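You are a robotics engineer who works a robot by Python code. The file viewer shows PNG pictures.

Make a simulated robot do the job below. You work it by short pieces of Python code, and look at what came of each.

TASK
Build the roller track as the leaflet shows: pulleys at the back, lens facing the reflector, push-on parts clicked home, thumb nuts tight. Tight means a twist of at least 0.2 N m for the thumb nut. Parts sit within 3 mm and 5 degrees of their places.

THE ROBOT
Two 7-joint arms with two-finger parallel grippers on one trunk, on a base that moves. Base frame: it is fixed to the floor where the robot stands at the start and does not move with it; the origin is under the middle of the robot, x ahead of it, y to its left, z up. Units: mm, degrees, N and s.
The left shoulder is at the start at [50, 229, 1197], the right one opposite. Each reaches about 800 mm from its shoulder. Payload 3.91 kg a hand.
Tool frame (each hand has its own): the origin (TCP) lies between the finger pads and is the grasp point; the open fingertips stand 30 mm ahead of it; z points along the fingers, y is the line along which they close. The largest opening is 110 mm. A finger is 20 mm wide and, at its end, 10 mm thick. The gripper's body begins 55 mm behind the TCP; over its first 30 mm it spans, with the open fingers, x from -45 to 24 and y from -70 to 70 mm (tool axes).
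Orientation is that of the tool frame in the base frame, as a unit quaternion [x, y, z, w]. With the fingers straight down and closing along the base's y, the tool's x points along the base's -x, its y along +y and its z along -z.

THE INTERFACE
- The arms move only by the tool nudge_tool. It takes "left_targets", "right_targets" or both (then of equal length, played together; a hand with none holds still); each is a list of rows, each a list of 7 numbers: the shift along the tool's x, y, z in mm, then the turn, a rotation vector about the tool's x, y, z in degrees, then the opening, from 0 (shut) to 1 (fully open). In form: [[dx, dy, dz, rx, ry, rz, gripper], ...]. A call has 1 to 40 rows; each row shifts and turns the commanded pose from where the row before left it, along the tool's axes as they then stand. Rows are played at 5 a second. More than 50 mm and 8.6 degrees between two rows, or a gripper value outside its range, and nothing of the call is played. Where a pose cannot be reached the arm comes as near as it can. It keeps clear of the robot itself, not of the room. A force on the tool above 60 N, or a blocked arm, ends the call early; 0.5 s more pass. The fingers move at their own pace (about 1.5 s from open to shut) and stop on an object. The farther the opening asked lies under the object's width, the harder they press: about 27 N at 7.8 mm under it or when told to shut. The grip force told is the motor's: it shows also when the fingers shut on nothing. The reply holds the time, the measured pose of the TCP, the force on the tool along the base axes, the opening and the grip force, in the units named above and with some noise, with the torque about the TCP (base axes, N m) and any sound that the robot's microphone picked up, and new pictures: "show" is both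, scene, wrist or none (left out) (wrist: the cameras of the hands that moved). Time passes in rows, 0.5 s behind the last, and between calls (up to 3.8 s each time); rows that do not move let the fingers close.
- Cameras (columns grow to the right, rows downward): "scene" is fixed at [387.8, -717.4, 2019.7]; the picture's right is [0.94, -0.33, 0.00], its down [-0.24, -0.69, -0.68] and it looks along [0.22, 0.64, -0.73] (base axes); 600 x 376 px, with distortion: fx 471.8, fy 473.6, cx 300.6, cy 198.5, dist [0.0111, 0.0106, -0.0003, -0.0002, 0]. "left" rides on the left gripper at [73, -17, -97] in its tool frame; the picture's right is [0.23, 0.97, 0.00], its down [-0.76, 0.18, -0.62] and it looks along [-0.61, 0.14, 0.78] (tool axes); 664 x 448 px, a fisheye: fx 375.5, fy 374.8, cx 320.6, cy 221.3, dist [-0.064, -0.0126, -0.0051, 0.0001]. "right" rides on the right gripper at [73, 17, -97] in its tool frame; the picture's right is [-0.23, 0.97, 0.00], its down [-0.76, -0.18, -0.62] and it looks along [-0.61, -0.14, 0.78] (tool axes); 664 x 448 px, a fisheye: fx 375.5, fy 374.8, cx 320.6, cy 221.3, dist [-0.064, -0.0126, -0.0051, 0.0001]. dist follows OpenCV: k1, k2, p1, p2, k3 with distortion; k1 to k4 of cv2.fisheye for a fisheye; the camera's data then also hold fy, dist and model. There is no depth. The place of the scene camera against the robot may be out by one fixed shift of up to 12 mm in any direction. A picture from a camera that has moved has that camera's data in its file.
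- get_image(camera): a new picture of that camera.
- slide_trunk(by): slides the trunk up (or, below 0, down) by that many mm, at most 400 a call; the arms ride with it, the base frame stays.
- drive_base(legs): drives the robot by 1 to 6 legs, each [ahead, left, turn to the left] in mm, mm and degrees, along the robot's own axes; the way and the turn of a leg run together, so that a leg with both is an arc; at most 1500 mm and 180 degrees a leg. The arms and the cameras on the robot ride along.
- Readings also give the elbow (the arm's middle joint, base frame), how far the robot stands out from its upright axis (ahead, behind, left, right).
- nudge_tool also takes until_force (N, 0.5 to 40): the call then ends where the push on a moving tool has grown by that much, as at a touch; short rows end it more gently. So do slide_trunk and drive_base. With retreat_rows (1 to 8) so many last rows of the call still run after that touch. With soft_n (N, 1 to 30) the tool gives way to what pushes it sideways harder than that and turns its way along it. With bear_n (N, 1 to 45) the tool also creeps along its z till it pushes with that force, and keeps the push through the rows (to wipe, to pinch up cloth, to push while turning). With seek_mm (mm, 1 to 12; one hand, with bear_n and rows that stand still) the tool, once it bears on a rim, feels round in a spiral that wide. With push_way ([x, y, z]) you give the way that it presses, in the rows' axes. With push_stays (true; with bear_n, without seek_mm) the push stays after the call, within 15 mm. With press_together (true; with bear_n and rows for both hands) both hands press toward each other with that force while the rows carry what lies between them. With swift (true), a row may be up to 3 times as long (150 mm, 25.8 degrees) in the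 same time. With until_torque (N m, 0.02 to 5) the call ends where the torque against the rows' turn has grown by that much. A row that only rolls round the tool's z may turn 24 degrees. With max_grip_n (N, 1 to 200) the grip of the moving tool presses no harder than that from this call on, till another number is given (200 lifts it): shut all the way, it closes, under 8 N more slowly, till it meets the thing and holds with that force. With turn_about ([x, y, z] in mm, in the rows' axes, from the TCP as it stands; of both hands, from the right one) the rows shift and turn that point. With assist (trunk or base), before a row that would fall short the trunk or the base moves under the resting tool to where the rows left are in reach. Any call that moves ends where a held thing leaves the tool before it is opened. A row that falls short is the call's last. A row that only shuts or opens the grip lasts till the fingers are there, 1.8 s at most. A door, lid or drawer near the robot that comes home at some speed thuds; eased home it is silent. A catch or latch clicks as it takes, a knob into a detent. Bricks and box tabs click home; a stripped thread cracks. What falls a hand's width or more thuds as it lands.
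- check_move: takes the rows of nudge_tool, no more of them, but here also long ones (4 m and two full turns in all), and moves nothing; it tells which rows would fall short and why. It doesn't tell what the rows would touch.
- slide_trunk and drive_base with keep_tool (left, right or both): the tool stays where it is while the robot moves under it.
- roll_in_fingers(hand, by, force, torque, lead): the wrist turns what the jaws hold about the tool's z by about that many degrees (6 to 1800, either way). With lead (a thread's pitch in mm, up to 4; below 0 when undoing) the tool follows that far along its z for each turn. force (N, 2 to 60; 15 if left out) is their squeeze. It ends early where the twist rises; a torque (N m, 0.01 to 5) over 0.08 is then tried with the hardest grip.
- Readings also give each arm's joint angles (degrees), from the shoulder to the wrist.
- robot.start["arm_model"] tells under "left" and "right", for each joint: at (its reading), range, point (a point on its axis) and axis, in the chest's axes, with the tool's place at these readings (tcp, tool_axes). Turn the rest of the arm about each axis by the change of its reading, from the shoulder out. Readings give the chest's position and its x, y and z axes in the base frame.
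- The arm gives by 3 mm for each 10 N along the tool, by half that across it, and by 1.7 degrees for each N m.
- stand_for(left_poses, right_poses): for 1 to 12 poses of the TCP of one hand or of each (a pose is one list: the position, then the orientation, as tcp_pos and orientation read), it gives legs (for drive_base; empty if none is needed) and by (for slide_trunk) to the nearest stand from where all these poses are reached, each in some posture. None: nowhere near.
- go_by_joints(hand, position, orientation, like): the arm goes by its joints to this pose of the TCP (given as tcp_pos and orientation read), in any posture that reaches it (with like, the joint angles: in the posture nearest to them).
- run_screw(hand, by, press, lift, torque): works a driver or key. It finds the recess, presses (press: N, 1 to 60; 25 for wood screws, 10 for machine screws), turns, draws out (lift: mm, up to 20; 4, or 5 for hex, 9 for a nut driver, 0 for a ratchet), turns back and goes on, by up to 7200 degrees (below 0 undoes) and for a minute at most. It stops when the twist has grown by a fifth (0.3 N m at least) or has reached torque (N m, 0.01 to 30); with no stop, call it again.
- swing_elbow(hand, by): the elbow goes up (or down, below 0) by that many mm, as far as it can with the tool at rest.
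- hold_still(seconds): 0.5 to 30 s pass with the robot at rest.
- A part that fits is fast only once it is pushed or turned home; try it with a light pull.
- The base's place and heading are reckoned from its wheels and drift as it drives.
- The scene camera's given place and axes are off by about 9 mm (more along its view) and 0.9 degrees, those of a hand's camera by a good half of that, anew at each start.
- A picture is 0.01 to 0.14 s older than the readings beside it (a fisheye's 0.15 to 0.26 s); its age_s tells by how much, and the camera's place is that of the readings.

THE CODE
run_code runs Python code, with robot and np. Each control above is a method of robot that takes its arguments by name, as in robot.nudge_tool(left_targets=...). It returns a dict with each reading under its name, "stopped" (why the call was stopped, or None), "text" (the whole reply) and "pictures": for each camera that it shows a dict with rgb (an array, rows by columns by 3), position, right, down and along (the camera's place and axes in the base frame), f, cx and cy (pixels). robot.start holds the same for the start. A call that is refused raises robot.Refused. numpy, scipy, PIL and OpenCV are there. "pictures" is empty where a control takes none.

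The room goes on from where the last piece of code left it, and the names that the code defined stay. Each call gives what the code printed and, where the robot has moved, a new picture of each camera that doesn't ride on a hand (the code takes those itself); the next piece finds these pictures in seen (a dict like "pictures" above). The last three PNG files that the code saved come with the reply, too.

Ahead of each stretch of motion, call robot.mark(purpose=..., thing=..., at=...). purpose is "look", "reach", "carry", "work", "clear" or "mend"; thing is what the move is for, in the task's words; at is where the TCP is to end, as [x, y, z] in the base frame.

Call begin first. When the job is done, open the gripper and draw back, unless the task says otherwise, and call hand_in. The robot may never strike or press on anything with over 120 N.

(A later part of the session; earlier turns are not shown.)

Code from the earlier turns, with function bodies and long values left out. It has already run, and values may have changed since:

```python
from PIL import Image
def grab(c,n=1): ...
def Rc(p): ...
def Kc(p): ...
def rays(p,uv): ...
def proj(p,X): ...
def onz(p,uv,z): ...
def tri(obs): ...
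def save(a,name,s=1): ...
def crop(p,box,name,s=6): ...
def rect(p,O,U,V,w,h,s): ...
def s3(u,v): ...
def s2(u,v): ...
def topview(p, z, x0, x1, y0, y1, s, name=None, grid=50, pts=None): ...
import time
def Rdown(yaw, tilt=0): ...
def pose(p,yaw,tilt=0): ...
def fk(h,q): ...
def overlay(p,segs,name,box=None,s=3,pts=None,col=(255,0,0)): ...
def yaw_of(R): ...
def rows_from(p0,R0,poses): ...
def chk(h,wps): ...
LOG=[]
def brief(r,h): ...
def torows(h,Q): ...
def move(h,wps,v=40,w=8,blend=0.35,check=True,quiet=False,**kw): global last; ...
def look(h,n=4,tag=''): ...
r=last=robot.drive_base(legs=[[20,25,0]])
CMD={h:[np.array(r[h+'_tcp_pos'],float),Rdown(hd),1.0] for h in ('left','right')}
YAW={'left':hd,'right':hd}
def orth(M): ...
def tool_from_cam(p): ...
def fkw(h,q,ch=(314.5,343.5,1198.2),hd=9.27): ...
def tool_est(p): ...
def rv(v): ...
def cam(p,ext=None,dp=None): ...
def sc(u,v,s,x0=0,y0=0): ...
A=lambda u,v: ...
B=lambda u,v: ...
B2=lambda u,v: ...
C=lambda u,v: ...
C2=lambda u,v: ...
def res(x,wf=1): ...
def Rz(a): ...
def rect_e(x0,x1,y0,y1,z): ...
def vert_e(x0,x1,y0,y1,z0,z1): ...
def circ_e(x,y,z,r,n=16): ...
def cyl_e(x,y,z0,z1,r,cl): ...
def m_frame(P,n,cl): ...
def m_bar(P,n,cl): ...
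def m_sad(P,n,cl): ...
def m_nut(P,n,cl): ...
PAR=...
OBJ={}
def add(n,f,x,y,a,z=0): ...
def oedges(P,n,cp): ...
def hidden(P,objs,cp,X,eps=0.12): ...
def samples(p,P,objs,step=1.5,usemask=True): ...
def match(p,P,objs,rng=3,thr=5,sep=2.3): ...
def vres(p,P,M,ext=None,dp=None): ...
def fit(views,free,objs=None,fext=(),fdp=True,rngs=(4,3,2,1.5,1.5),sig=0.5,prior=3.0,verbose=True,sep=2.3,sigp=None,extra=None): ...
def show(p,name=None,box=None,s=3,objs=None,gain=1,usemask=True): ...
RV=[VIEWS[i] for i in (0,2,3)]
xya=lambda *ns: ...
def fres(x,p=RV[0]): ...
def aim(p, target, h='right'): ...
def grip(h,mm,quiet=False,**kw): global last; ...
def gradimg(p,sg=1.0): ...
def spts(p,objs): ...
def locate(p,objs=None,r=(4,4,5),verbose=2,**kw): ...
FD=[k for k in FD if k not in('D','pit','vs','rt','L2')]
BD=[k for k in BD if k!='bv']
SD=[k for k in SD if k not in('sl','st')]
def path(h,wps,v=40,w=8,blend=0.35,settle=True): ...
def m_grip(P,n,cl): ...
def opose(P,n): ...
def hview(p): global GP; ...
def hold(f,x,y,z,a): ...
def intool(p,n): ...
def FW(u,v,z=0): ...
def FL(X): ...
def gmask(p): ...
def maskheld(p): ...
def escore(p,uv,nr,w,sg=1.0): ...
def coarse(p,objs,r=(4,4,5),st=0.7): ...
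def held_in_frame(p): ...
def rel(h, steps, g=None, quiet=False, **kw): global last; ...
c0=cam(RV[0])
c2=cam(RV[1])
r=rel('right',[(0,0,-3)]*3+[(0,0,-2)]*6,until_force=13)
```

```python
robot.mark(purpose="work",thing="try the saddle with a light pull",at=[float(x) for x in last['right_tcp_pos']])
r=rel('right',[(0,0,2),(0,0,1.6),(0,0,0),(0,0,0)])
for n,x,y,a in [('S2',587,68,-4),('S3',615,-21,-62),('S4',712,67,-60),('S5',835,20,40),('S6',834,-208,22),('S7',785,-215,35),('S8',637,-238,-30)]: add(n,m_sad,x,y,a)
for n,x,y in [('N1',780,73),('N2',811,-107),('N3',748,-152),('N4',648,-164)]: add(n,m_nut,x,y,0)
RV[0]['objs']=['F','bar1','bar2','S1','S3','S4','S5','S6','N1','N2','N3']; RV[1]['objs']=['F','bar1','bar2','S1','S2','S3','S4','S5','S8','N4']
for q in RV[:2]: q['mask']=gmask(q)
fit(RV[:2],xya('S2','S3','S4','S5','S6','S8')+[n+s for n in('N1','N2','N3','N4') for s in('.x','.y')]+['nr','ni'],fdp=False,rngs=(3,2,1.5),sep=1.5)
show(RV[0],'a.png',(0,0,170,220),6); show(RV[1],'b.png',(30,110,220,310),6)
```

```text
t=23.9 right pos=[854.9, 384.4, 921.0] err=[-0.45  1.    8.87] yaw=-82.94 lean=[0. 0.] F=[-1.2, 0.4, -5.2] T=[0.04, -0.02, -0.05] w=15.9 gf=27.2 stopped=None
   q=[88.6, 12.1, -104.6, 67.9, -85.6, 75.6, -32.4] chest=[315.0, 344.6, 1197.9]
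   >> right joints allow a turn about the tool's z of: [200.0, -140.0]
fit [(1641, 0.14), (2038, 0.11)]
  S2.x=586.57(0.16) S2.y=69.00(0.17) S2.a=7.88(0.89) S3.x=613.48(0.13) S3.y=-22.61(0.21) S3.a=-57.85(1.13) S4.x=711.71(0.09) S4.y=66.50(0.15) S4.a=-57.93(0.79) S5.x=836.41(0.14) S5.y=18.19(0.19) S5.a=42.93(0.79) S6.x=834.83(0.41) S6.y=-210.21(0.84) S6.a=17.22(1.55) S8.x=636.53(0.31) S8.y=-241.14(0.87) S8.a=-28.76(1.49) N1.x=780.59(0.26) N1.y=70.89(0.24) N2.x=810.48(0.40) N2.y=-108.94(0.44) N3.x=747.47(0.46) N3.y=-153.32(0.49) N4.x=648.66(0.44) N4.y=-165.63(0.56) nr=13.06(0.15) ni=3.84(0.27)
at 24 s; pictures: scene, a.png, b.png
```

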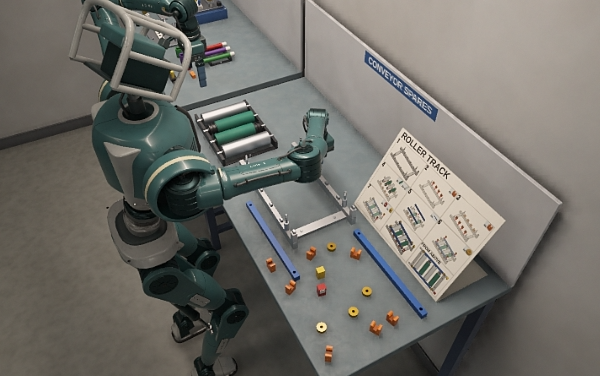

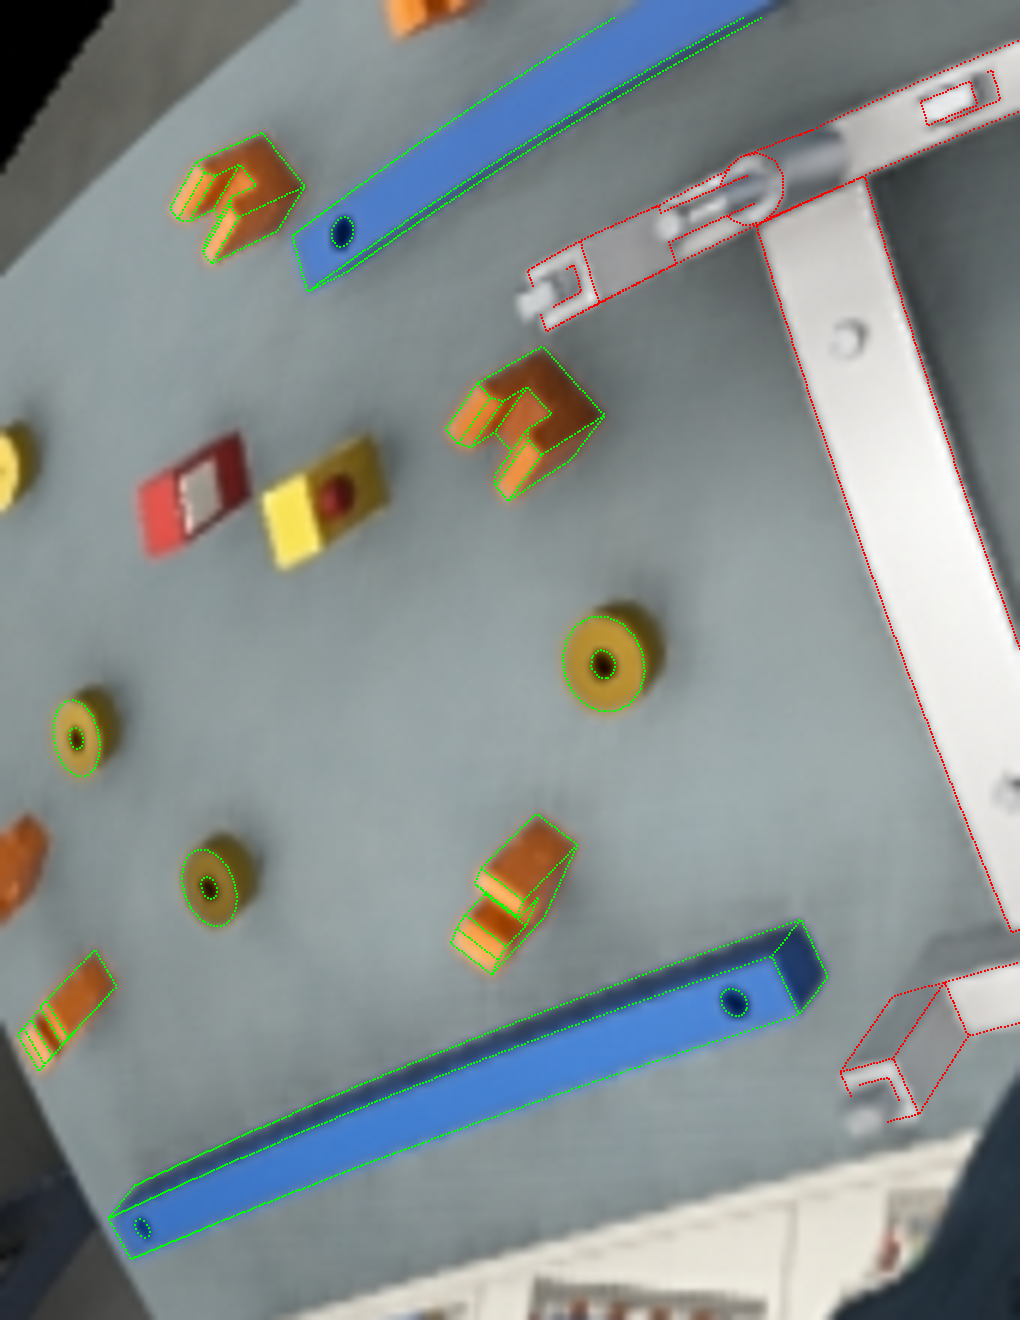

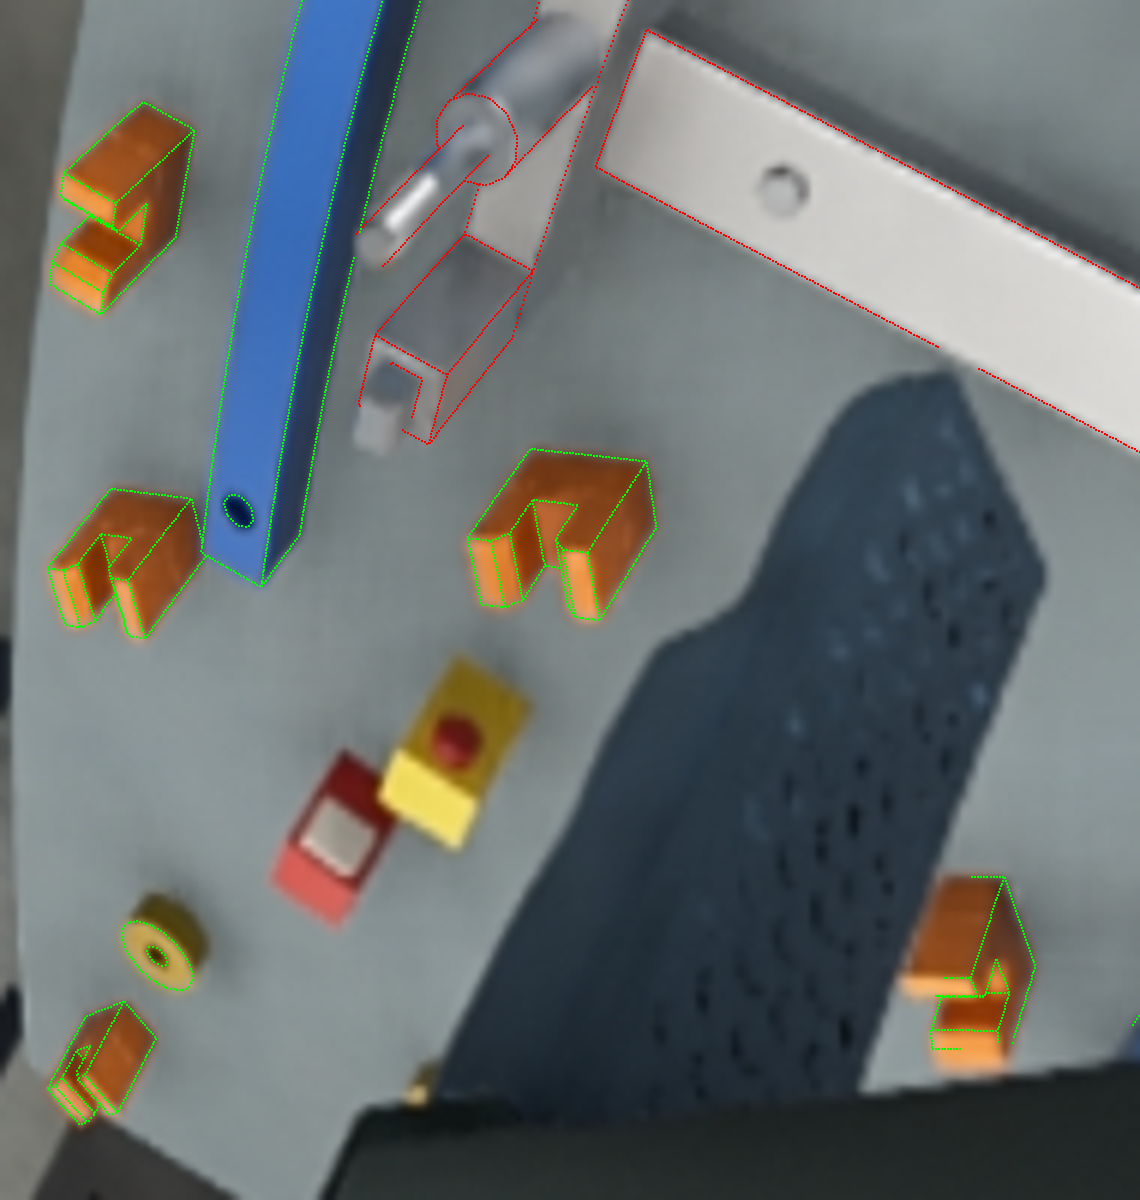

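```python
LOOSE=['bar1','bar2','S2','S3','S4','S5','S6','S7','S8','N1','N2','N3','N4']; FIXED=['F','A2']
def fl(x): return [float(v) for v in x]
def sync(h,off=(-0.8,0.5,1.5)):
    CMD[h][0]=np.array(last[h+'_tcp_pos'],float)-off
def opos(n,dz=0): return opose(PAR,n)[0]+[0,0,dz]
def find(p,n,r=(6,6,0),keys=('.x','.y','.a')):
    d=coarse(p,[n],r); PAR[n+'.x']+=d[0]; PAR[n+'.y']+=d[1]
    fit([p],[n+k for k in keys],objs=[n],fdp=False,rngs=(5,3,2),verbose=0)
    fit([p],[n+k for k in keys],objs=[n],rngs=(2,1.5),verbose=2)
robot.mark(purpose="clear",thing="let go of the saddle",at=fl(FW(104,37.5,140)))
grip('right',34)
CMD['right'][0][2]=last['right_tcp_pos'][2]-1.5
n='S5'; robot.mark(purpose="reach",thing="the second saddle",at=fl(opos(n,36)))
c=CMD['right'][0]; yw=PAR[n+'.a']-90
move('right',[([c[0],c[1],1005],YAW['right'],34),(opos(n,149),yw,34),(opos(n,70),yw,34)],blend=.5)
p=look('right'); p['objs']=FIXED+LOOSE; find(p,n); print(intool(p,n),cam(p)['tool'][0]-p['cmd']); show(p,'a.png',s=2.2)
```

```text
t=25.1 right pos=[855.1, 384.5, 921.2] err=[-0.25  1.1   9.07] yaw=-82.94 lean=[0.16 0.01] F=[0.2, 0.5, 0.4] T=[0.0, 0.04, 0.0] w=33.7 gf=0.0 stopped=None
   q=[88.5, 12.0, -104.6, 67.8, -85.7, 75.6, -32.4] chest=[314.6, 344.5, 1198.0]
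   >> right joints allow a turn about the tool's z of: [200.0, -140.0]
t=28.7 right pos=[836.2, 18.3, 929.4] err=[-0.21  0.11  3.35] yaw=-46.92 lean=[-0.12  0.3 ] F=[0.3, -0.1, 0.3] T=[0.01, 0.01, 0.0] w=33.7 gf=0.1 stopped=None
   q=[92.8, 66.9, -107.5, 91.5, -89.1, 75.0, -99.5] chest=[314.6, 344.5, 1197.7]
   >> right joints allow a turn about the tool's z of: [270.0, -70.0]
fit [(197, 0.13)]
  S5.x=836.75(1.01) S5.y=18.95(1.01) S5.a=43.70(0.26)
  dp [ 0.   -0.   -1.22 -0.01  0.03 -0.  ]
[-0.19  0.73 72.64] [-0.18  0.11  2.64]
at 29 s; pictures: scene, a.png
```

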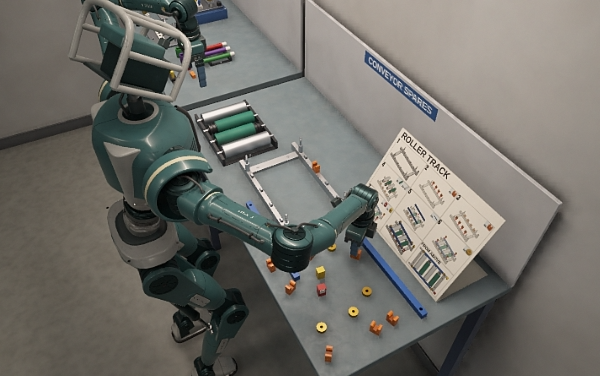

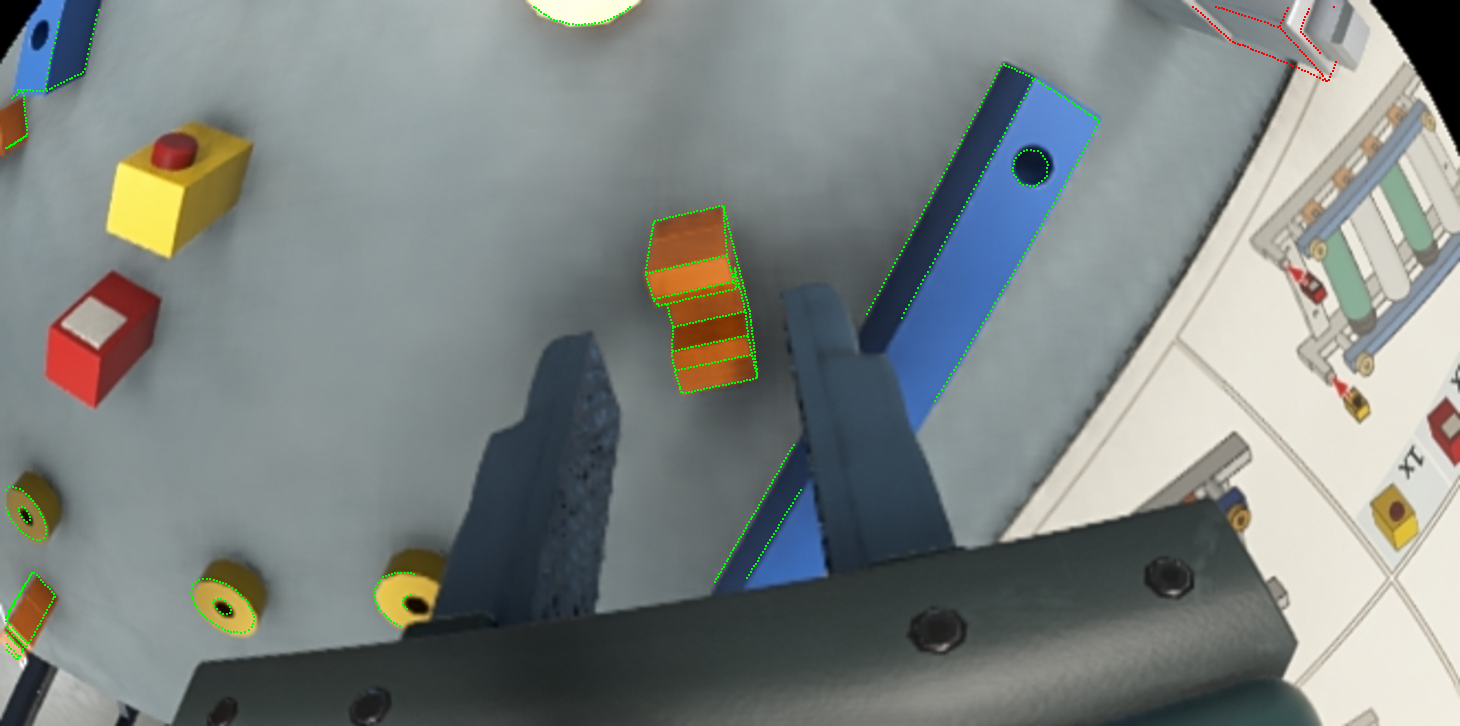

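```python
def m_blk(P,n,cl):
    k='y' if n=='SEN' or (n=='H' and P.get('Hsen',0)) else 'r'
    w,t,h=(P['yw']/2,P['yt']/2,P['yh']) if k=='y' else (P['rw']/2,P['rt_']/2,P['rh'])
    b=(-w,w,-t,t); return rect_e(*b,0)+rect_e(*b,h)+vert_e(*b,0,h),[b+(0,h)]
PAR.update(yw=22,yt=18,yh=34,rw=22,rt_=18,rh=34); add('SEN',m_blk,711,-8,2); add('REF',m_blk,691,-61,0)
LOOSE+=['SEN','REF']; p['objs']=FIXED+LOOSE; RV.append(p)
for q in RV[:2]: q['objs']+=['SEN','REF']
fit([RV[0],RV[1],p],xya('SEN','REF')+['yw','yt','yh','rw','rt_','rh'],objs=['SEN','REF'],fdp=False,rngs=(4,3,2,1.5))
def take_saddle(p,n,yw=None):
    yw=PAR[n+'.a']-90 if yw is None else yw
    move('right',[(aim(p,opos(n,36)),yw,CMD['right'][2]*110)],v=25,quiet=True)
    r=grip('right',0); assert 15<r['right_grip_width']<17
    p2=look('right'); hold(m_sad,0,-0.55,36,90.25); q=hview(p2)
    d=coarse(q,['H'],(3,3,0),0.5); PAR['H.x']+=(d@GP[1])[0]
    fit([q],['H.x','H.y','H.z','H.a'],objs=['H'],fdp=False,rngs=(4,3,2,1.5)); LOOSE.remove(n)
    return show(q,None,(260,120,380,260),4,objs=['H'])
OFF=np.array([0.2,0.5,2.3])
def over_peg(u,v,zup=149,via=[],thing=None):
    yw=PAR['F.a']-90-0.2; tgt=FW(u,v,PAR['hr'])-Rdown(yw).apply([PAR['H.x'],PAR['H.y'],PAR['H.z']])
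    robot.mark(purpose="carry",thing=thing or "saddle to a peg of the %s rail"%('back' if u>0 else 'front'),at=fl(tgt)); tgt=tgt-OFF
    c=CMD['right'][0]; z=PAR['zt']+zup
    move('right',[([c[0],c[1],z],YAW['right'],0)]+via+[([tgt[0],tgt[1],z],yw,0),(tgt+[0,0,24],yw,0)],blend=.5)
    p=look('right'); p['objs']=FIXED+LOOSE; q=hview(p); fit([q],['H.x','H.y','H.a'],objs=['H'],fdp=False,rngs=(3,2,1.5))
    maskheld(p); locate(p,[n for n in p['objs'] if n in FIXED+['bar1','bar2']],r=(3,3,3)); print(held_in_frame(p),'offset',cam(p)['tool'][0]-p['cmd'])
    return p
take_saddle(p,'S5').save('b.png')
p=over_peg(104,112.5); show(p,'a.png',s=2.2)
```

```text
fit [(85, 0.27), (75, 0.17), (322, 0.23)]
  SEN.x=710.95(0.07) SEN.y=-8.54(0.08) SEN.a=0.98(0.28) REF.x=691.36(0.12) REF.y=-62.81(0.15) REF.a=-0.22(0.59) yw=21.92(0.11) yt=17.97(0.10) yh=33.28(0.13) rw=21.40(0.15) rt_=19.55(0.21) rh=31.76(0.17)
t=30.8 right pos=[837.5, 18.8, 894.0] err=[ 0.57 -0.04  4.59] yaw=-46.05 lean=[-0.06  0.15] F=[-0.4, 0.1, 0.4] T=[0.01, 0.01, 0.02] w=15.8 gf=26.6 stopped=None
   q=[88.2, 65.0, -108.3, 88.9, -90.2, 70.0, -100.7] chest=[314.6, 344.5, 1197.7]
   >> right joints allow a turn about the tool's z of: [270.0, -70.0]
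fit [(212, 0.21)]
  H.x=0.94(0.14) H.y=-0.46(0.08) H.z=35.92(0.24) H.a=90.45(0.27)
t=34.8 right pos=[845.8, 455.3, 947.1] err=[-0.86  0.02  4.24] yaw=-82.87 lean=[ 0.25 -0.07] F=[-0.3, 0.5, -0.9] T=[-0.03, -0.02, -0.01] w=15.8 gf=26.5 stopped=None
   q=[89.2, -0.4, -101.8, 56.2, -84.2, 79.8, -31.8] chest=[314.7, 344.4, 1198.1]
   >> right joints allow a turn about the tool's z of: [200.0, -140.0]
fit [(232, 0.23)]
  H.x=0.92(0.03) H.y=-0.47(0.06) H.a=90.53(0.26)
fit [(749, 0.47)]
  
  dp [ 0.57  1.99 -0.7  -0.07 -0.15 -0.27]
(array([104.16, 113.62,  54.67]), array([-0.2 , -0.32,  0.45])) offset [0.02 1.75 3.78]
at 35 s; pictures: scene, b.png, a.png
```

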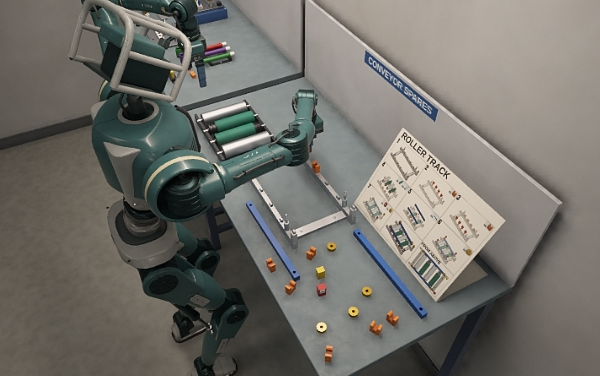

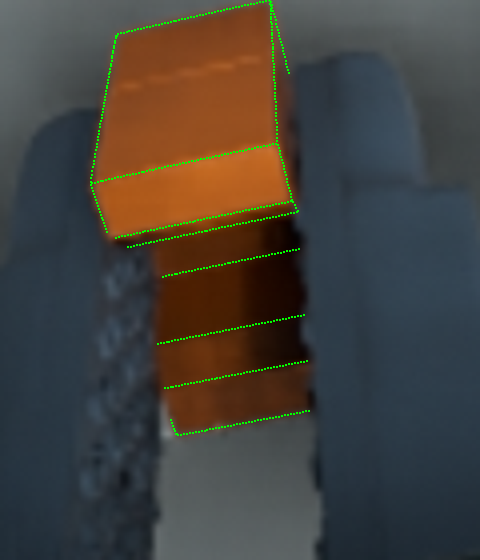

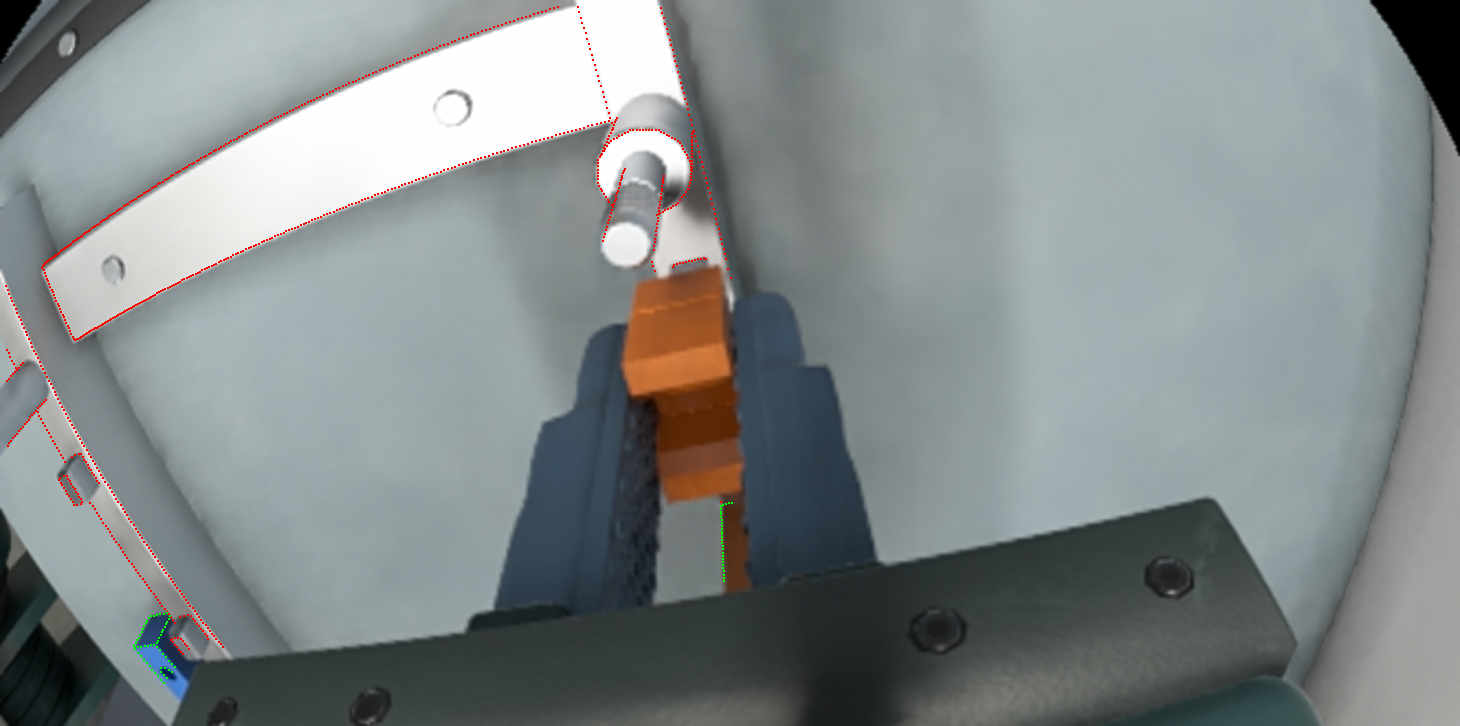

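```python
def m_frame(P,n,cl):
    E=[];Bx=[]; D,w,zr=P['D'],P['wr']/2,P['hr']
    for s in (1,-1):
        u=s*D; b=(u-w,u+w,P['vp']-P['lp']/2,P['L2']); E+=rect_e(*b,zr); Bx.append(b+(0,zr))
        b=(u-w,u+w,P['vp']-P['lp']/2,P['vp']+P['lp']/2); E+=rect_e(*b,P['hp'])+vert_e(*b,zr,P['hp'])+[rect_e(*b,zr)[2]]; Bx.append(b+(zr,P['hp']))
        b=(u-P['qu']/2,u+P['qu']/2,P['vp']-P['qv']/2,P['vp']+P['qv']/2); E+=rect_e(*b,P['hp']); Bx.append(b+(P['hp'],P['hp']+P['gh']))
        b=(-D+w,D-w,s*P['vc']-P['wc']/2,s*P['vc']+P['wc']/2); E+=rect_e(*b,P['hc']); Bx.append(b+(0,P['hc']))
        for k in (-1.5,-.5,.5,1.5):
            v=k*P['pit']; b=(u-P['gu']/2,u+P['gu']/2,v-P['gv']/2,v+P['gv']/2); E+=rect_e(*b,zr); Bx.append(b+(zr,zr+P['gh']-P['gc']))
            c=P['gc']; E+=rect_e(b[0]+c,b[1]-c,b[2]+c,b[3]-c,zr+P['gh'])
        for t in (1,-1):
            v=t*P['vs']; E+=cyl_e(u,v,zr,P['hs'],P['rs'],cl)+circ_e(u,v,P['hs'],P['rs'],16)+circ_e(u,v,P['ht'],P['rt'],10)
            Bx+=[(u,v,P['rs'],zr,P['hs']),(u,v,P['rt'],P['hs'],P['ht'])]
    return E,Bx
PAR.update(rt=3.5,ht=97); FD+=['rt','ht']; RV.append(p)
for q in RV[:5]: q['mask']=gmask(q)
t0=time.time()
fit(RV,xya('F','bar1','bar2','S1','S2','S3','S4','S5','S6','S8','SEN','REF')+[n+s for n in('N1','N2','N3','N4') for s in('.x','.y')]+['zt','nh','nr','ni']+FD+BD+SD,fext=('right',),rngs=(3,2,1.5),verbose=2)
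print(time.time()-t0, held_in_frame(p),held_in_frame(RV[5]))
show(p,'a.png',(150,0,450,200),5)
```

```text
fit [(1615, 0.15), (2059, 0.15), (1292, 0.18), (746, 0.18), (703, 0.21), (539, 0.19), (1166, 0.13), (822, 0.27)]
  F.x=756.64(0.15) F.y=331.95(0.49) F.a=7.12(0.09) bar1.x=620.02(0.40) bar1.y=167.82(0.62) bar1.a=8.13(0.11) bar2.x=899.09(0.77) bar2.y=-65.80(0.52) bar2.a=8.10(0.11) S1.x=936.79(0.18) S1.y=312.14(0.49) S1.a=-10.54(0.14) S2.x=586.87(0.57) S2.y=68.25(0.69) S2.a=8.85(0.82) S3.x=614.15(0.70) S3.y=-23.24(0.68) S3.a=-59.51(0.81) S4.x=712.06(0.55) S4.y=66.14(0.56) S4.a=-57.72(0.83) S5.x=836.63(0.62) S5.y=18.65(0.51) S5.a=43.47(0.22) S6.x=835.37(1.09) S6.y=-210.63(1.27) S6.a=17.20(1.54) S8.x=638.11(1.06) S8.y=-240.14(0.88) S8.a=-28.82(0.47) SEN.x=711.11(0.66) SEN.y=-8.35(0.57) SEN.a=0.80(0.28) REF.x=691.51(0.75) REF.y=-62.59(0.61) REF.a=-3.60(0.58) N1.x=780.67(0.55) N1.y=70.63(0.52) N2.x=810.67(0.83) N2.y=-108.91(0.69) N3.x=748.04(0.90) N3.y=-153.61(0.77) N4.x=649.48(0.96) N4.y=-165.46(0.88) zt=856.44(0.80) nh=14.11(0.31) nr=13.22(0.06) ni=3.86(0.11) wr=15.63(0.08) hr=29.14(0.14) vp=-201.22(0.14) lp=17.02(0.24) hp=63.97(0.22) qu=6.09(0.35) qv=8.73(0.39) vc=165.16(0.07) wc=29.80(0.10) hc=10.68(0.17) gu=7.28(0.06) gv=13.45(0.08) gh=10.48(0.05) hs=61.45(0.22) rs=7.77(0.03) rt=3.85(0.04) ht=97.01(3.00) bw=17.86(0.11) bl=335.81(0.16) bh=19.20(0.14) br=4.57(0.05) sh=30.85(0.10) sg=10.77(0.07) sf=16.50(0.16) sc=2.92(0.05) sc2=3.01(0.08)
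  ext right [-0.58  0.41 -6.7  -0.29  0.28 -0.18] [0.38 0.22 0.7  0.04 0.04 0.09]
  dp [ 0.03 -0.14  0.33 -0.05  0.03 -0.24]
  dp [-0.01  0.06 -0.65  0.06  0.14 -0.01]
  dp [-1.04 -0.73  0.19  0.01 -0.06  0.56]
  dp [ 0.22 -1.33  2.05 -0.04  0.02  0.34]
  dp [ 0.76  0.98 -0.52 -0.03  0.08 -0.13]
  dp [ 1.    0.08  0.07  0.01 -0.02 -0.12]
  dp [ 0.03 -0.53 -1.33 -0.03  0.06 -0.19]
  dp [ 0.33  1.66 -0.13 -0.1  -0.16 -0.18]
4.372936964035034 (array([104.31, 113.43,  54.85]), array([-0.23, -0.33,  0.42])) (array([103.91,  38.7 ,  46.16]), array([ 0.  , -0.11,  0.4 ]))
at 35 s; pictures: a.png
```

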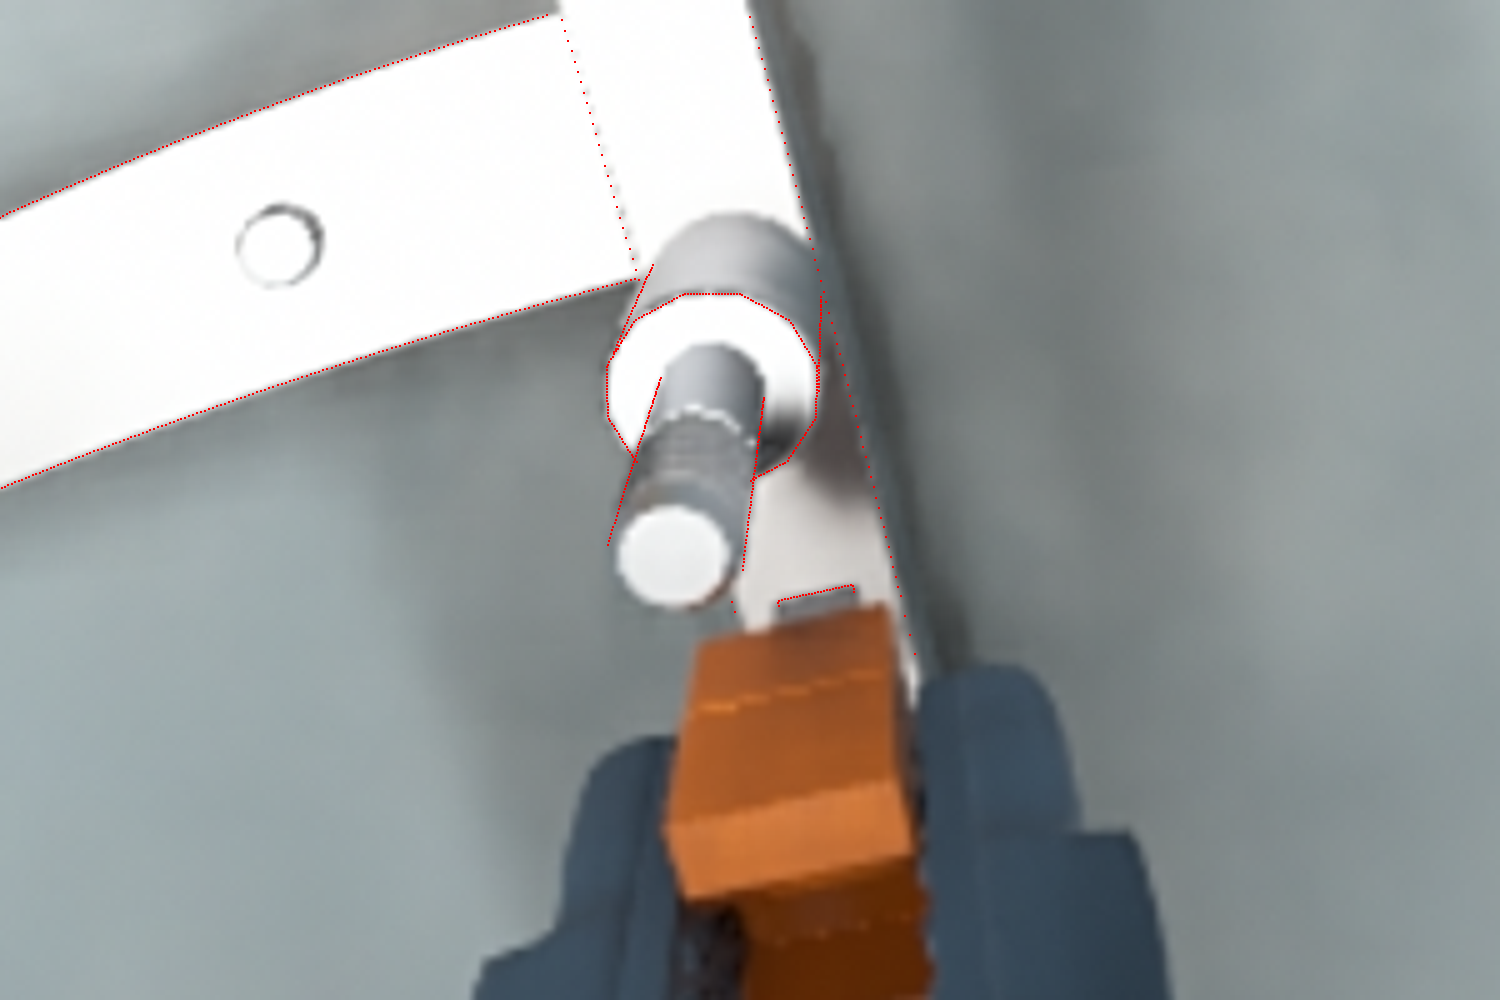

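```python
OBJ['F']=m_frame; PAR['rt']=3.3
def seat(p,u,v,z0=None,F=12,what='saddle',dv=0):
    z0=PAR['hr'] if z0 is None else z0
    e,ang=held_in_frame(p); d=FW(u,v+dv,e[2])-FW(*e); assert np.linalg.norm(d)<4; hgt=e[2]-z0
    robot.mark(purpose="work",thing="press the %s home on its peg"%what,at=fl(cam(p)['tool'][0]+d-[0,0,hgt]))
    zs=last['right_tcp_pos'][2]; c0=CMD['right'][0][2]; a=(hgt-13)/3
    r=rel('right',[d*.6+[0,0,-a],d*.4+[0,0,-a],(0,0,-a)]+[(0,0,-3)]*4+[(0,0,-2)]*6,until_force=F)
    sunk=zs-r['right_tcp_pos'][2]; print('sunk',sunk,'of',hgt)
    CMD['right'][0][2]=c0-sunk-r['right_wrist_force'][2]/2.2
    return 'snap' in r['text'] and abs(sunk-hgt)<2.5
def tug(k=2.7,f=3):
    d=max(0.4,(last['right_wrist_force'][2]+f)/k)
    r=rel('right',[(0,0,d),(0,0,0),(0,0,0)]); return 'pop' not in r['text']
ok=seat(p,104,112.5)
if ok: print(tug())
```

```text
t=37.6 right pos=[845.5, 455.5, 923.3] err=[-0.97  1.18 17.15] yaw=-82.78 lean=[0. 0.] F=[-0.7, -0.8, 0.6] T=[0.13, 0.07, 0.03] w=15.8 gf=26.5 stopped=stopped in row 12 (right hand): the force on the tool changed by as much as was asked; the commanded pose now lies on the row's line, as far along as the tool got
   q=[86.8, -0.7, -102.7, 55.1, -85.4, 77.7, -32.3] chest=[314.5, 344.5, 1197.9]
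   >> right joints allow a turn about the tool's z of: [200.0, -140.0] | heard: snap | stopped in row 12 (right hand): the force on the tool changed by as much as was asked; the commanded pose now lies on the row's line, as far along as the tool got
sunk 23.800000000000068 of 25.709780427680794
t=38.3 right pos=[845.5, 455.5, 923.3] err=[-0.97  1.18  3.18] yaw=-82.78 lean=[0.15 0.17] F=[1.7, 2.8, -2.1] T=[0.09, 0.0, 0.05] w=15.8 gf=27.2 stopped=None
   q=[86.9, -0.5, -102.7, 55.5, -85.4, 77.6, -32.1] chest=[315.0, 344.8, 1198.0]
   >> right joints allow a turn about the tool's z of: [200.0, -140.0]
True
at 38 s; pictures: scene
```

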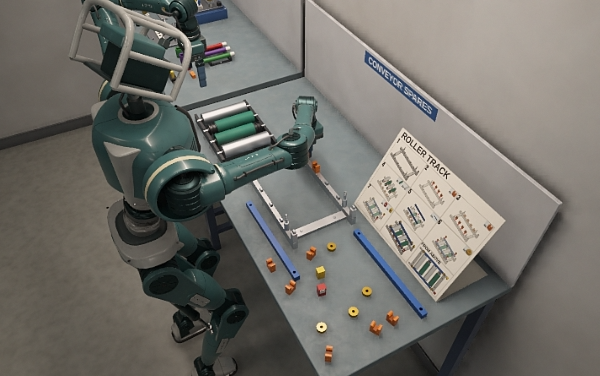

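```python
def seated():
    p=look('right'); p['objs']=FIXED+LOOSE; q=hview(p); fit([q],['H.x','H.y','H.a','H.z'],objs=['H'],fdp=False,rngs=(3,2,1.5),verbose=0)
    maskheld(p); locate(p,[n for n in p['objs'] if n in FIXED+['bar1','bar2']],r=(3,3,3),verbose=0); e=held_in_frame(p); print('seated at',e); return p,e[0]
def leave_for(name,u,v,n,yw=None,op=30,via=[],zup=149,what="the next saddle"):
    add(name,m_sad,*FW(u,v)[:2],PAR['F.a'],PAR['hr']); FIXED.append(name)
    robot.mark(purpose="clear",thing="let go of the saddle",at=fl(FW(u,v,zup)))
    grip('right',op,quiet=True); CMD['right'][0][2]=last['right_tcp_pos'][2]-2.3
    robot.mark(purpose="reach",thing=what,at=fl(opos(n,36)))
    c=CMD['right'][0]; yw=PAR[n+'.a']-90 if yw is None else yw
    move('right',[([c[0],c[1],PAR['zt']+zup],YAW['right'],op)]+via+[(opos(n,zup)-OFF,yw,op),(opos(n,72)-OFF,yw,op)],blend=.5)
    p=look('right'); p['objs']=FIXED+LOOSE; find(p,n); print(intool(p,n),cam(p)['tool'][0]-p['cmd']); return p
q,e=seated(); assert abs(e[2]-PAR['hr'])<1.6
p=leave_for('A1',104,112.5,'S6',op=28); show(p,'a.png',s=2.2)
```

```text
seated at (array([104.39, 112.81,  31.21]), array([ 0.06, -0.45,  0.36]))
Traceback (most recent call last):
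  File "code29", line 13, in <module>
    q,e=seated(); assert abs(e[2]-PAR['hr'])<1.6
                         ^^^^^^^^^^^^^^^^^^^^^^^
AssertionError
at 38 s; pictures: none, as the robot has not moved
```

```python
print({k:round(PAR[k],2) for k in PAR if k.startswith('H.')},q['dp'])
a=show(q,None,(220,0,420,260),4); b=show(hview(q),None,(220,0,420,260),4,objs=['H'])
def side(ims,name):
    W=sum(i.width for i in ims); im=Image.new('RGB',(W,max(i.height for i in ims))); x=0
    for i in ims: im.paste(i,(x,0)); x+=i.width
    im.save(name)
side([a,b],'a.png')
fit([q,RV[-1]],['rt','ht'],objs=['F'],rngs=(3,2,1.5),verbose=2); print(held_in_frame(q),held_in_frame(RV[-1]))
l=grab('left',4); crop(l,(100,170,240,270),'b.png',8)
```

```text
{'H.x': np.float64(0.86), 'H.y': np.float64(-0.49), 'H.a': np.float64(90.36), 'H.z': np.float64(36.1), 'H.rx': 0.0, 'H.ry': 0.0} [ 1.33  0.54  0.26 -0.04 -0.26 -0.1 ]
fit [(745, 0.33), (764, 0.28)]
  rt=3.12(0.03) ht=95.95(0.14)
  dp [ 1.3   0.44 -0.36 -0.07 -0.13 -0.11]
  dp [ 0.38  1.54 -0.17 -0.01 -0.13 -0.2 ]
(array([104.26, 112.7 ,  30.6 ]), array([ 0.04, -0.31,  0.35])) (array([104.32, 113.3 ,  54.63]), array([-0.14, -0.31,  0.23]))
at 38 s; pictures: a.png, b.png
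```

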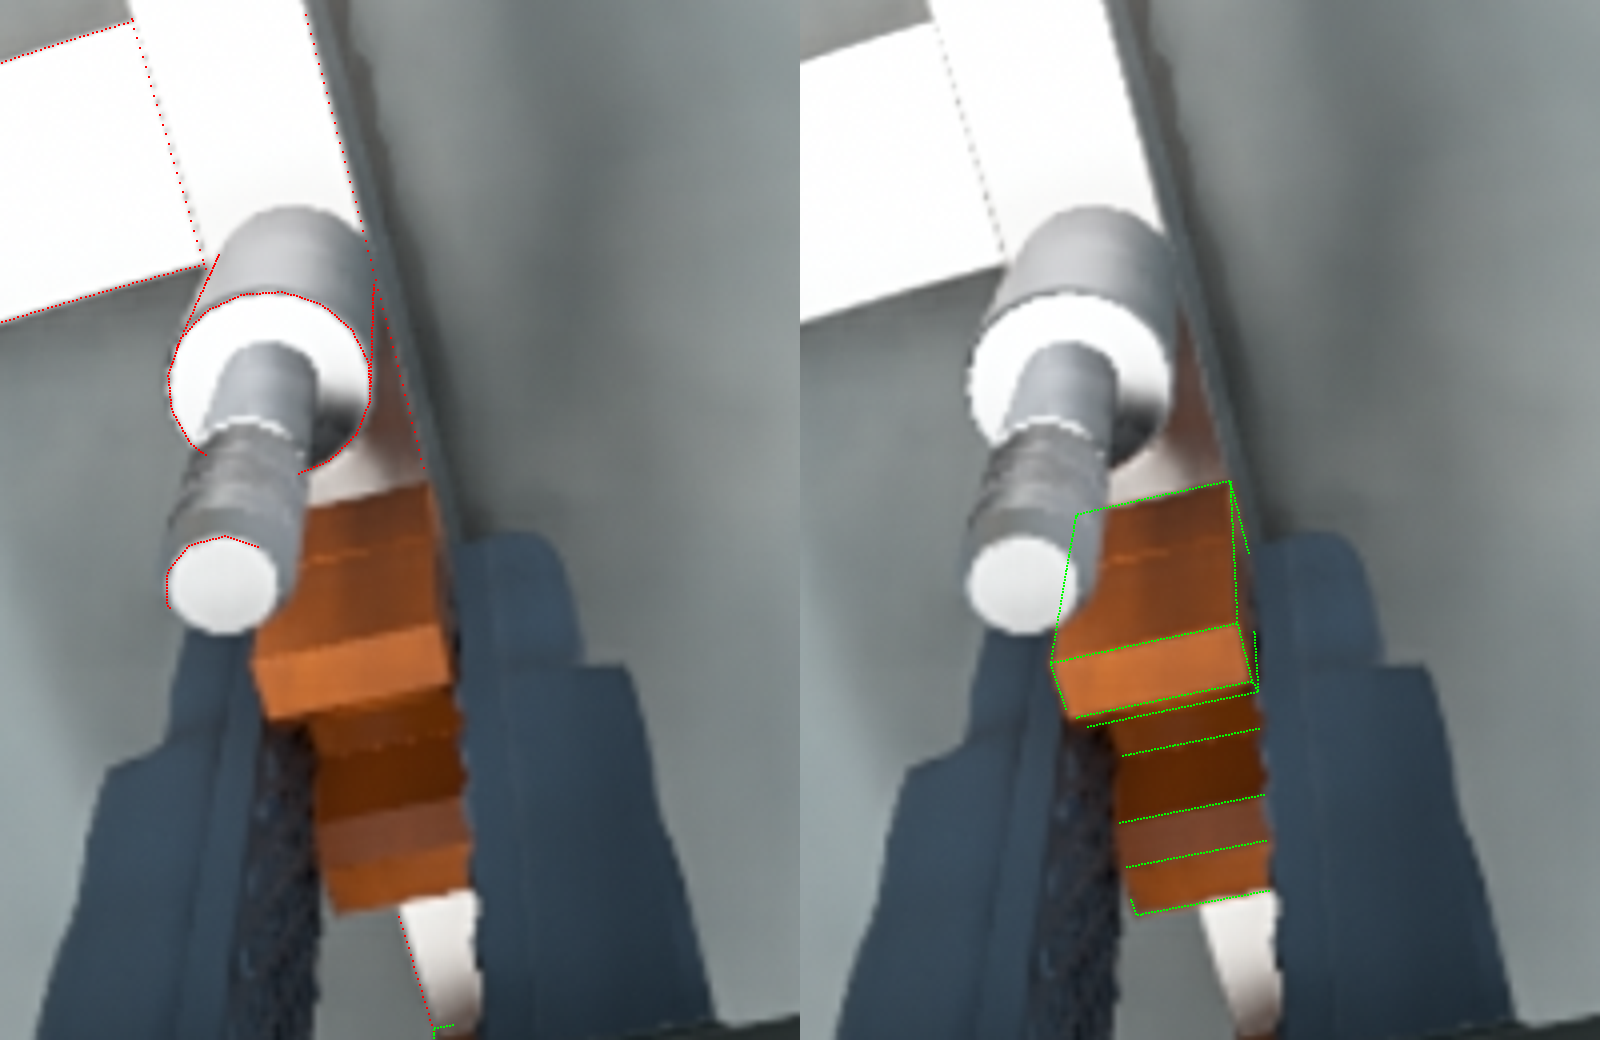

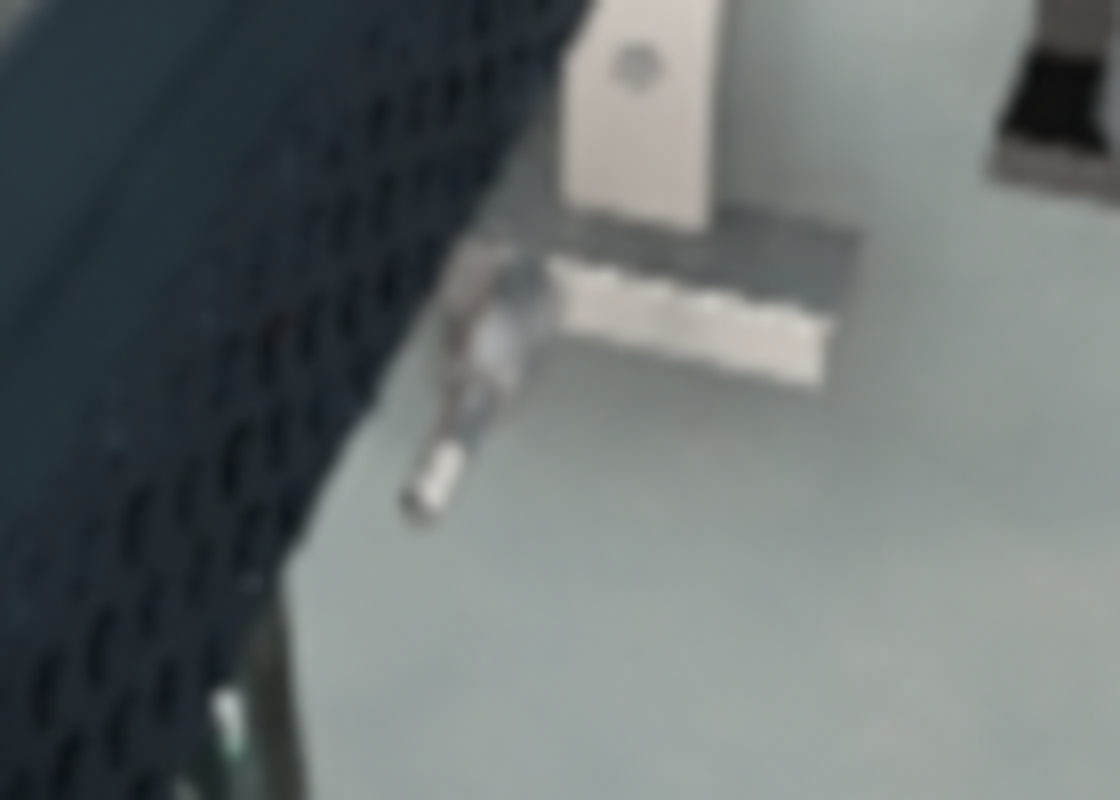

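```python
RV.append(q)
p=leave_for('A1',104,112.5,'S6',op=28); show(p,'a.png',s=2.2)
```

```text
t=44.0 right pos=[836.1, -210.2, 928.6] err=[0.93 0.93 2.46] yaw=-72.59 lean=[0.32 0.05] F=[-1.0, 0.0, 0.5] T=[0.01, 0.02, 0.0] w=27.9 gf=0.0 stopped=None
   q=[89.4, 74.1, -106.8, 57.4, -80.5, 75.2, -116.2] chest=[314.7, 344.5, 1198.2]
   >> right joints allow a turn about the tool's z of: [290.0, -50.0] | heard: snap
fit [(234, 0.19)]
  S6.x=835.80(1.00) S6.y=-209.89(1.02) S6.a=21.51(0.26)
  dp [ 0.   -0.   -1.26 -0.01  0.05 -0.  ]
[ 0.46 -0.26 70.44] [0.78 0.85 0.74]
at 44 s; pictures: scene, a.png
```

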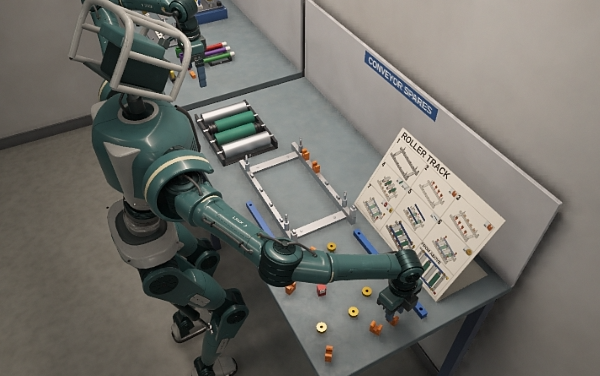

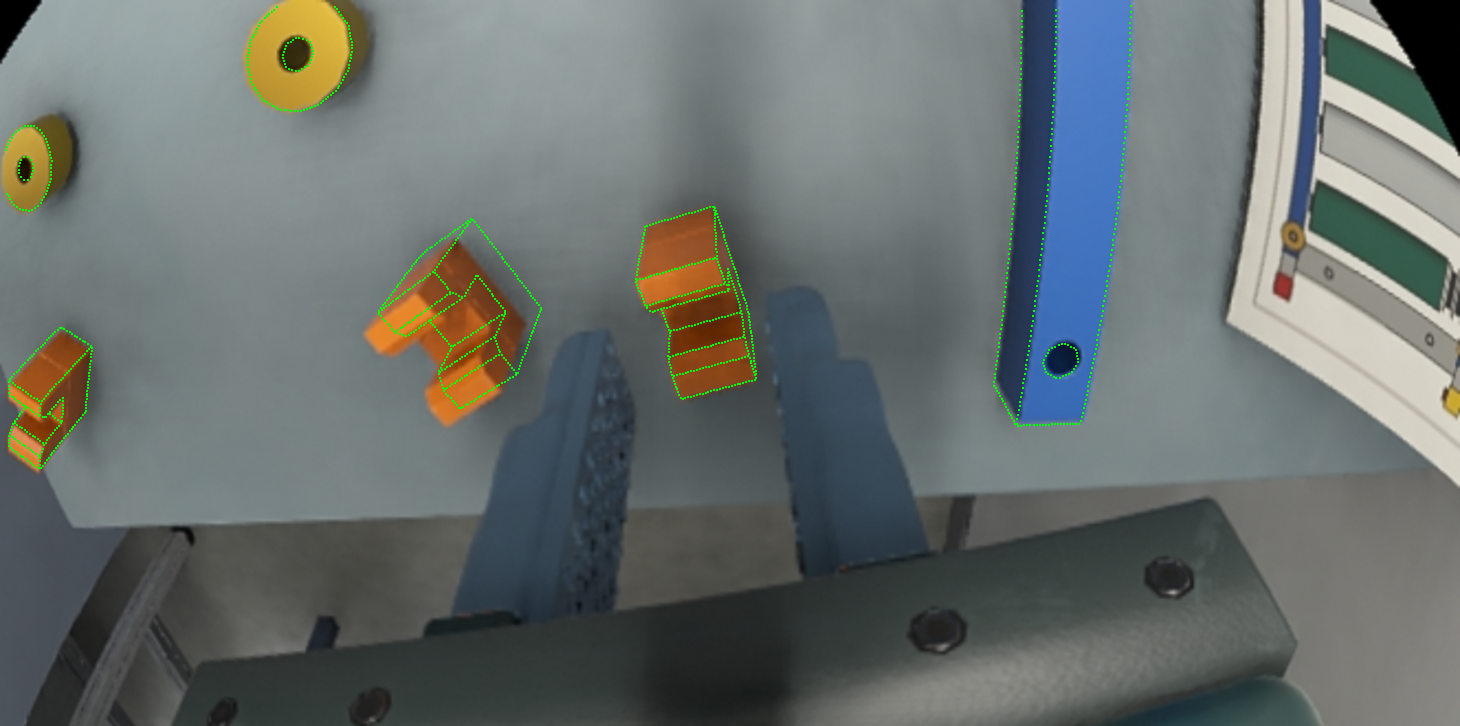

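```python
for r in LOG[-14:]: print(r['time'],[l for l in r['text'].split('\n') if 'heard' in l],r['right_grip_width'],r['right_wrist_force'],r['right_tcp_pos'],[k for k in r if 'hear' in k or 'sound' in k])
find(p,'S7'); RV.append(p)
s=grab('scene',12)
a=Image.fromarray(s['rgb'][130:200,285:355].astype(np.uint8)).resize((840,840),Image.BICUBIC); a.save('a.png')
```

```text
18.4 [] 15.9 [-2.4, -3.9, 2.4] [854.1, 384.5, 920.4] []
19.9 ['heard: pop'] 15.9 [0.7, 0.3, 1.6] [854.5, 385.0, 921.6] ['heard']
20.7 [] 15.9 [0.4, -0.5, -0.1] [855.0, 384.6, 933.2] []
23.1 ['heard: snap'] 15.9 [-2.7, -1.2, 3.5] [854.9, 384.4, 921.0] ['heard']
23.9 [] 15.9 [-1.2, 0.4, -5.2] [854.9, 384.4, 921.0] []
25.1 [] 33.7 [0.2, 0.5, 0.4] [855.1, 384.5, 921.2] []
28.7 [] 33.7 [0.3, -0.1, 0.3] [836.2, 18.3, 929.4] []
30.1 [] 33.7 [-0.2, 0.7, 0.3] [837.5, 18.8, 894.0] []
30.8 [] 15.8 [-0.4, 0.1, 0.4] [837.5, 18.8, 894.0] []
34.8 [] 15.8 [-0.3, 0.5, -0.9] [845.8, 455.3, 947.1] []
37.6 ['heard: snap'] 15.8 [-0.7, -0.8, 0.6] [845.5, 455.5, 923.3] ['heard']
38.3 [] 15.8 [1.7, 2.8, -2.1] [845.5, 455.5, 923.3] []
39.0 ['heard: pop'] 27.9 [-0.6, 0.9, -0.3] [845.8, 455.3, 925.1] ['heard']
44.0 ['heard: snap'] 27.9 [-1.0, 0.0, 0.5] [836.1, -210.2, 928.6] ['heard']
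fit [(264, 0.12)]
  S7.x=781.32(1.01) S7.y=-219.57(1.03) S7.a=36.38(0.26)
  dp [-0.   -0.   -1.24  0.02 -0.02 -0.  ]
at 44 s; pictures: a.png
```

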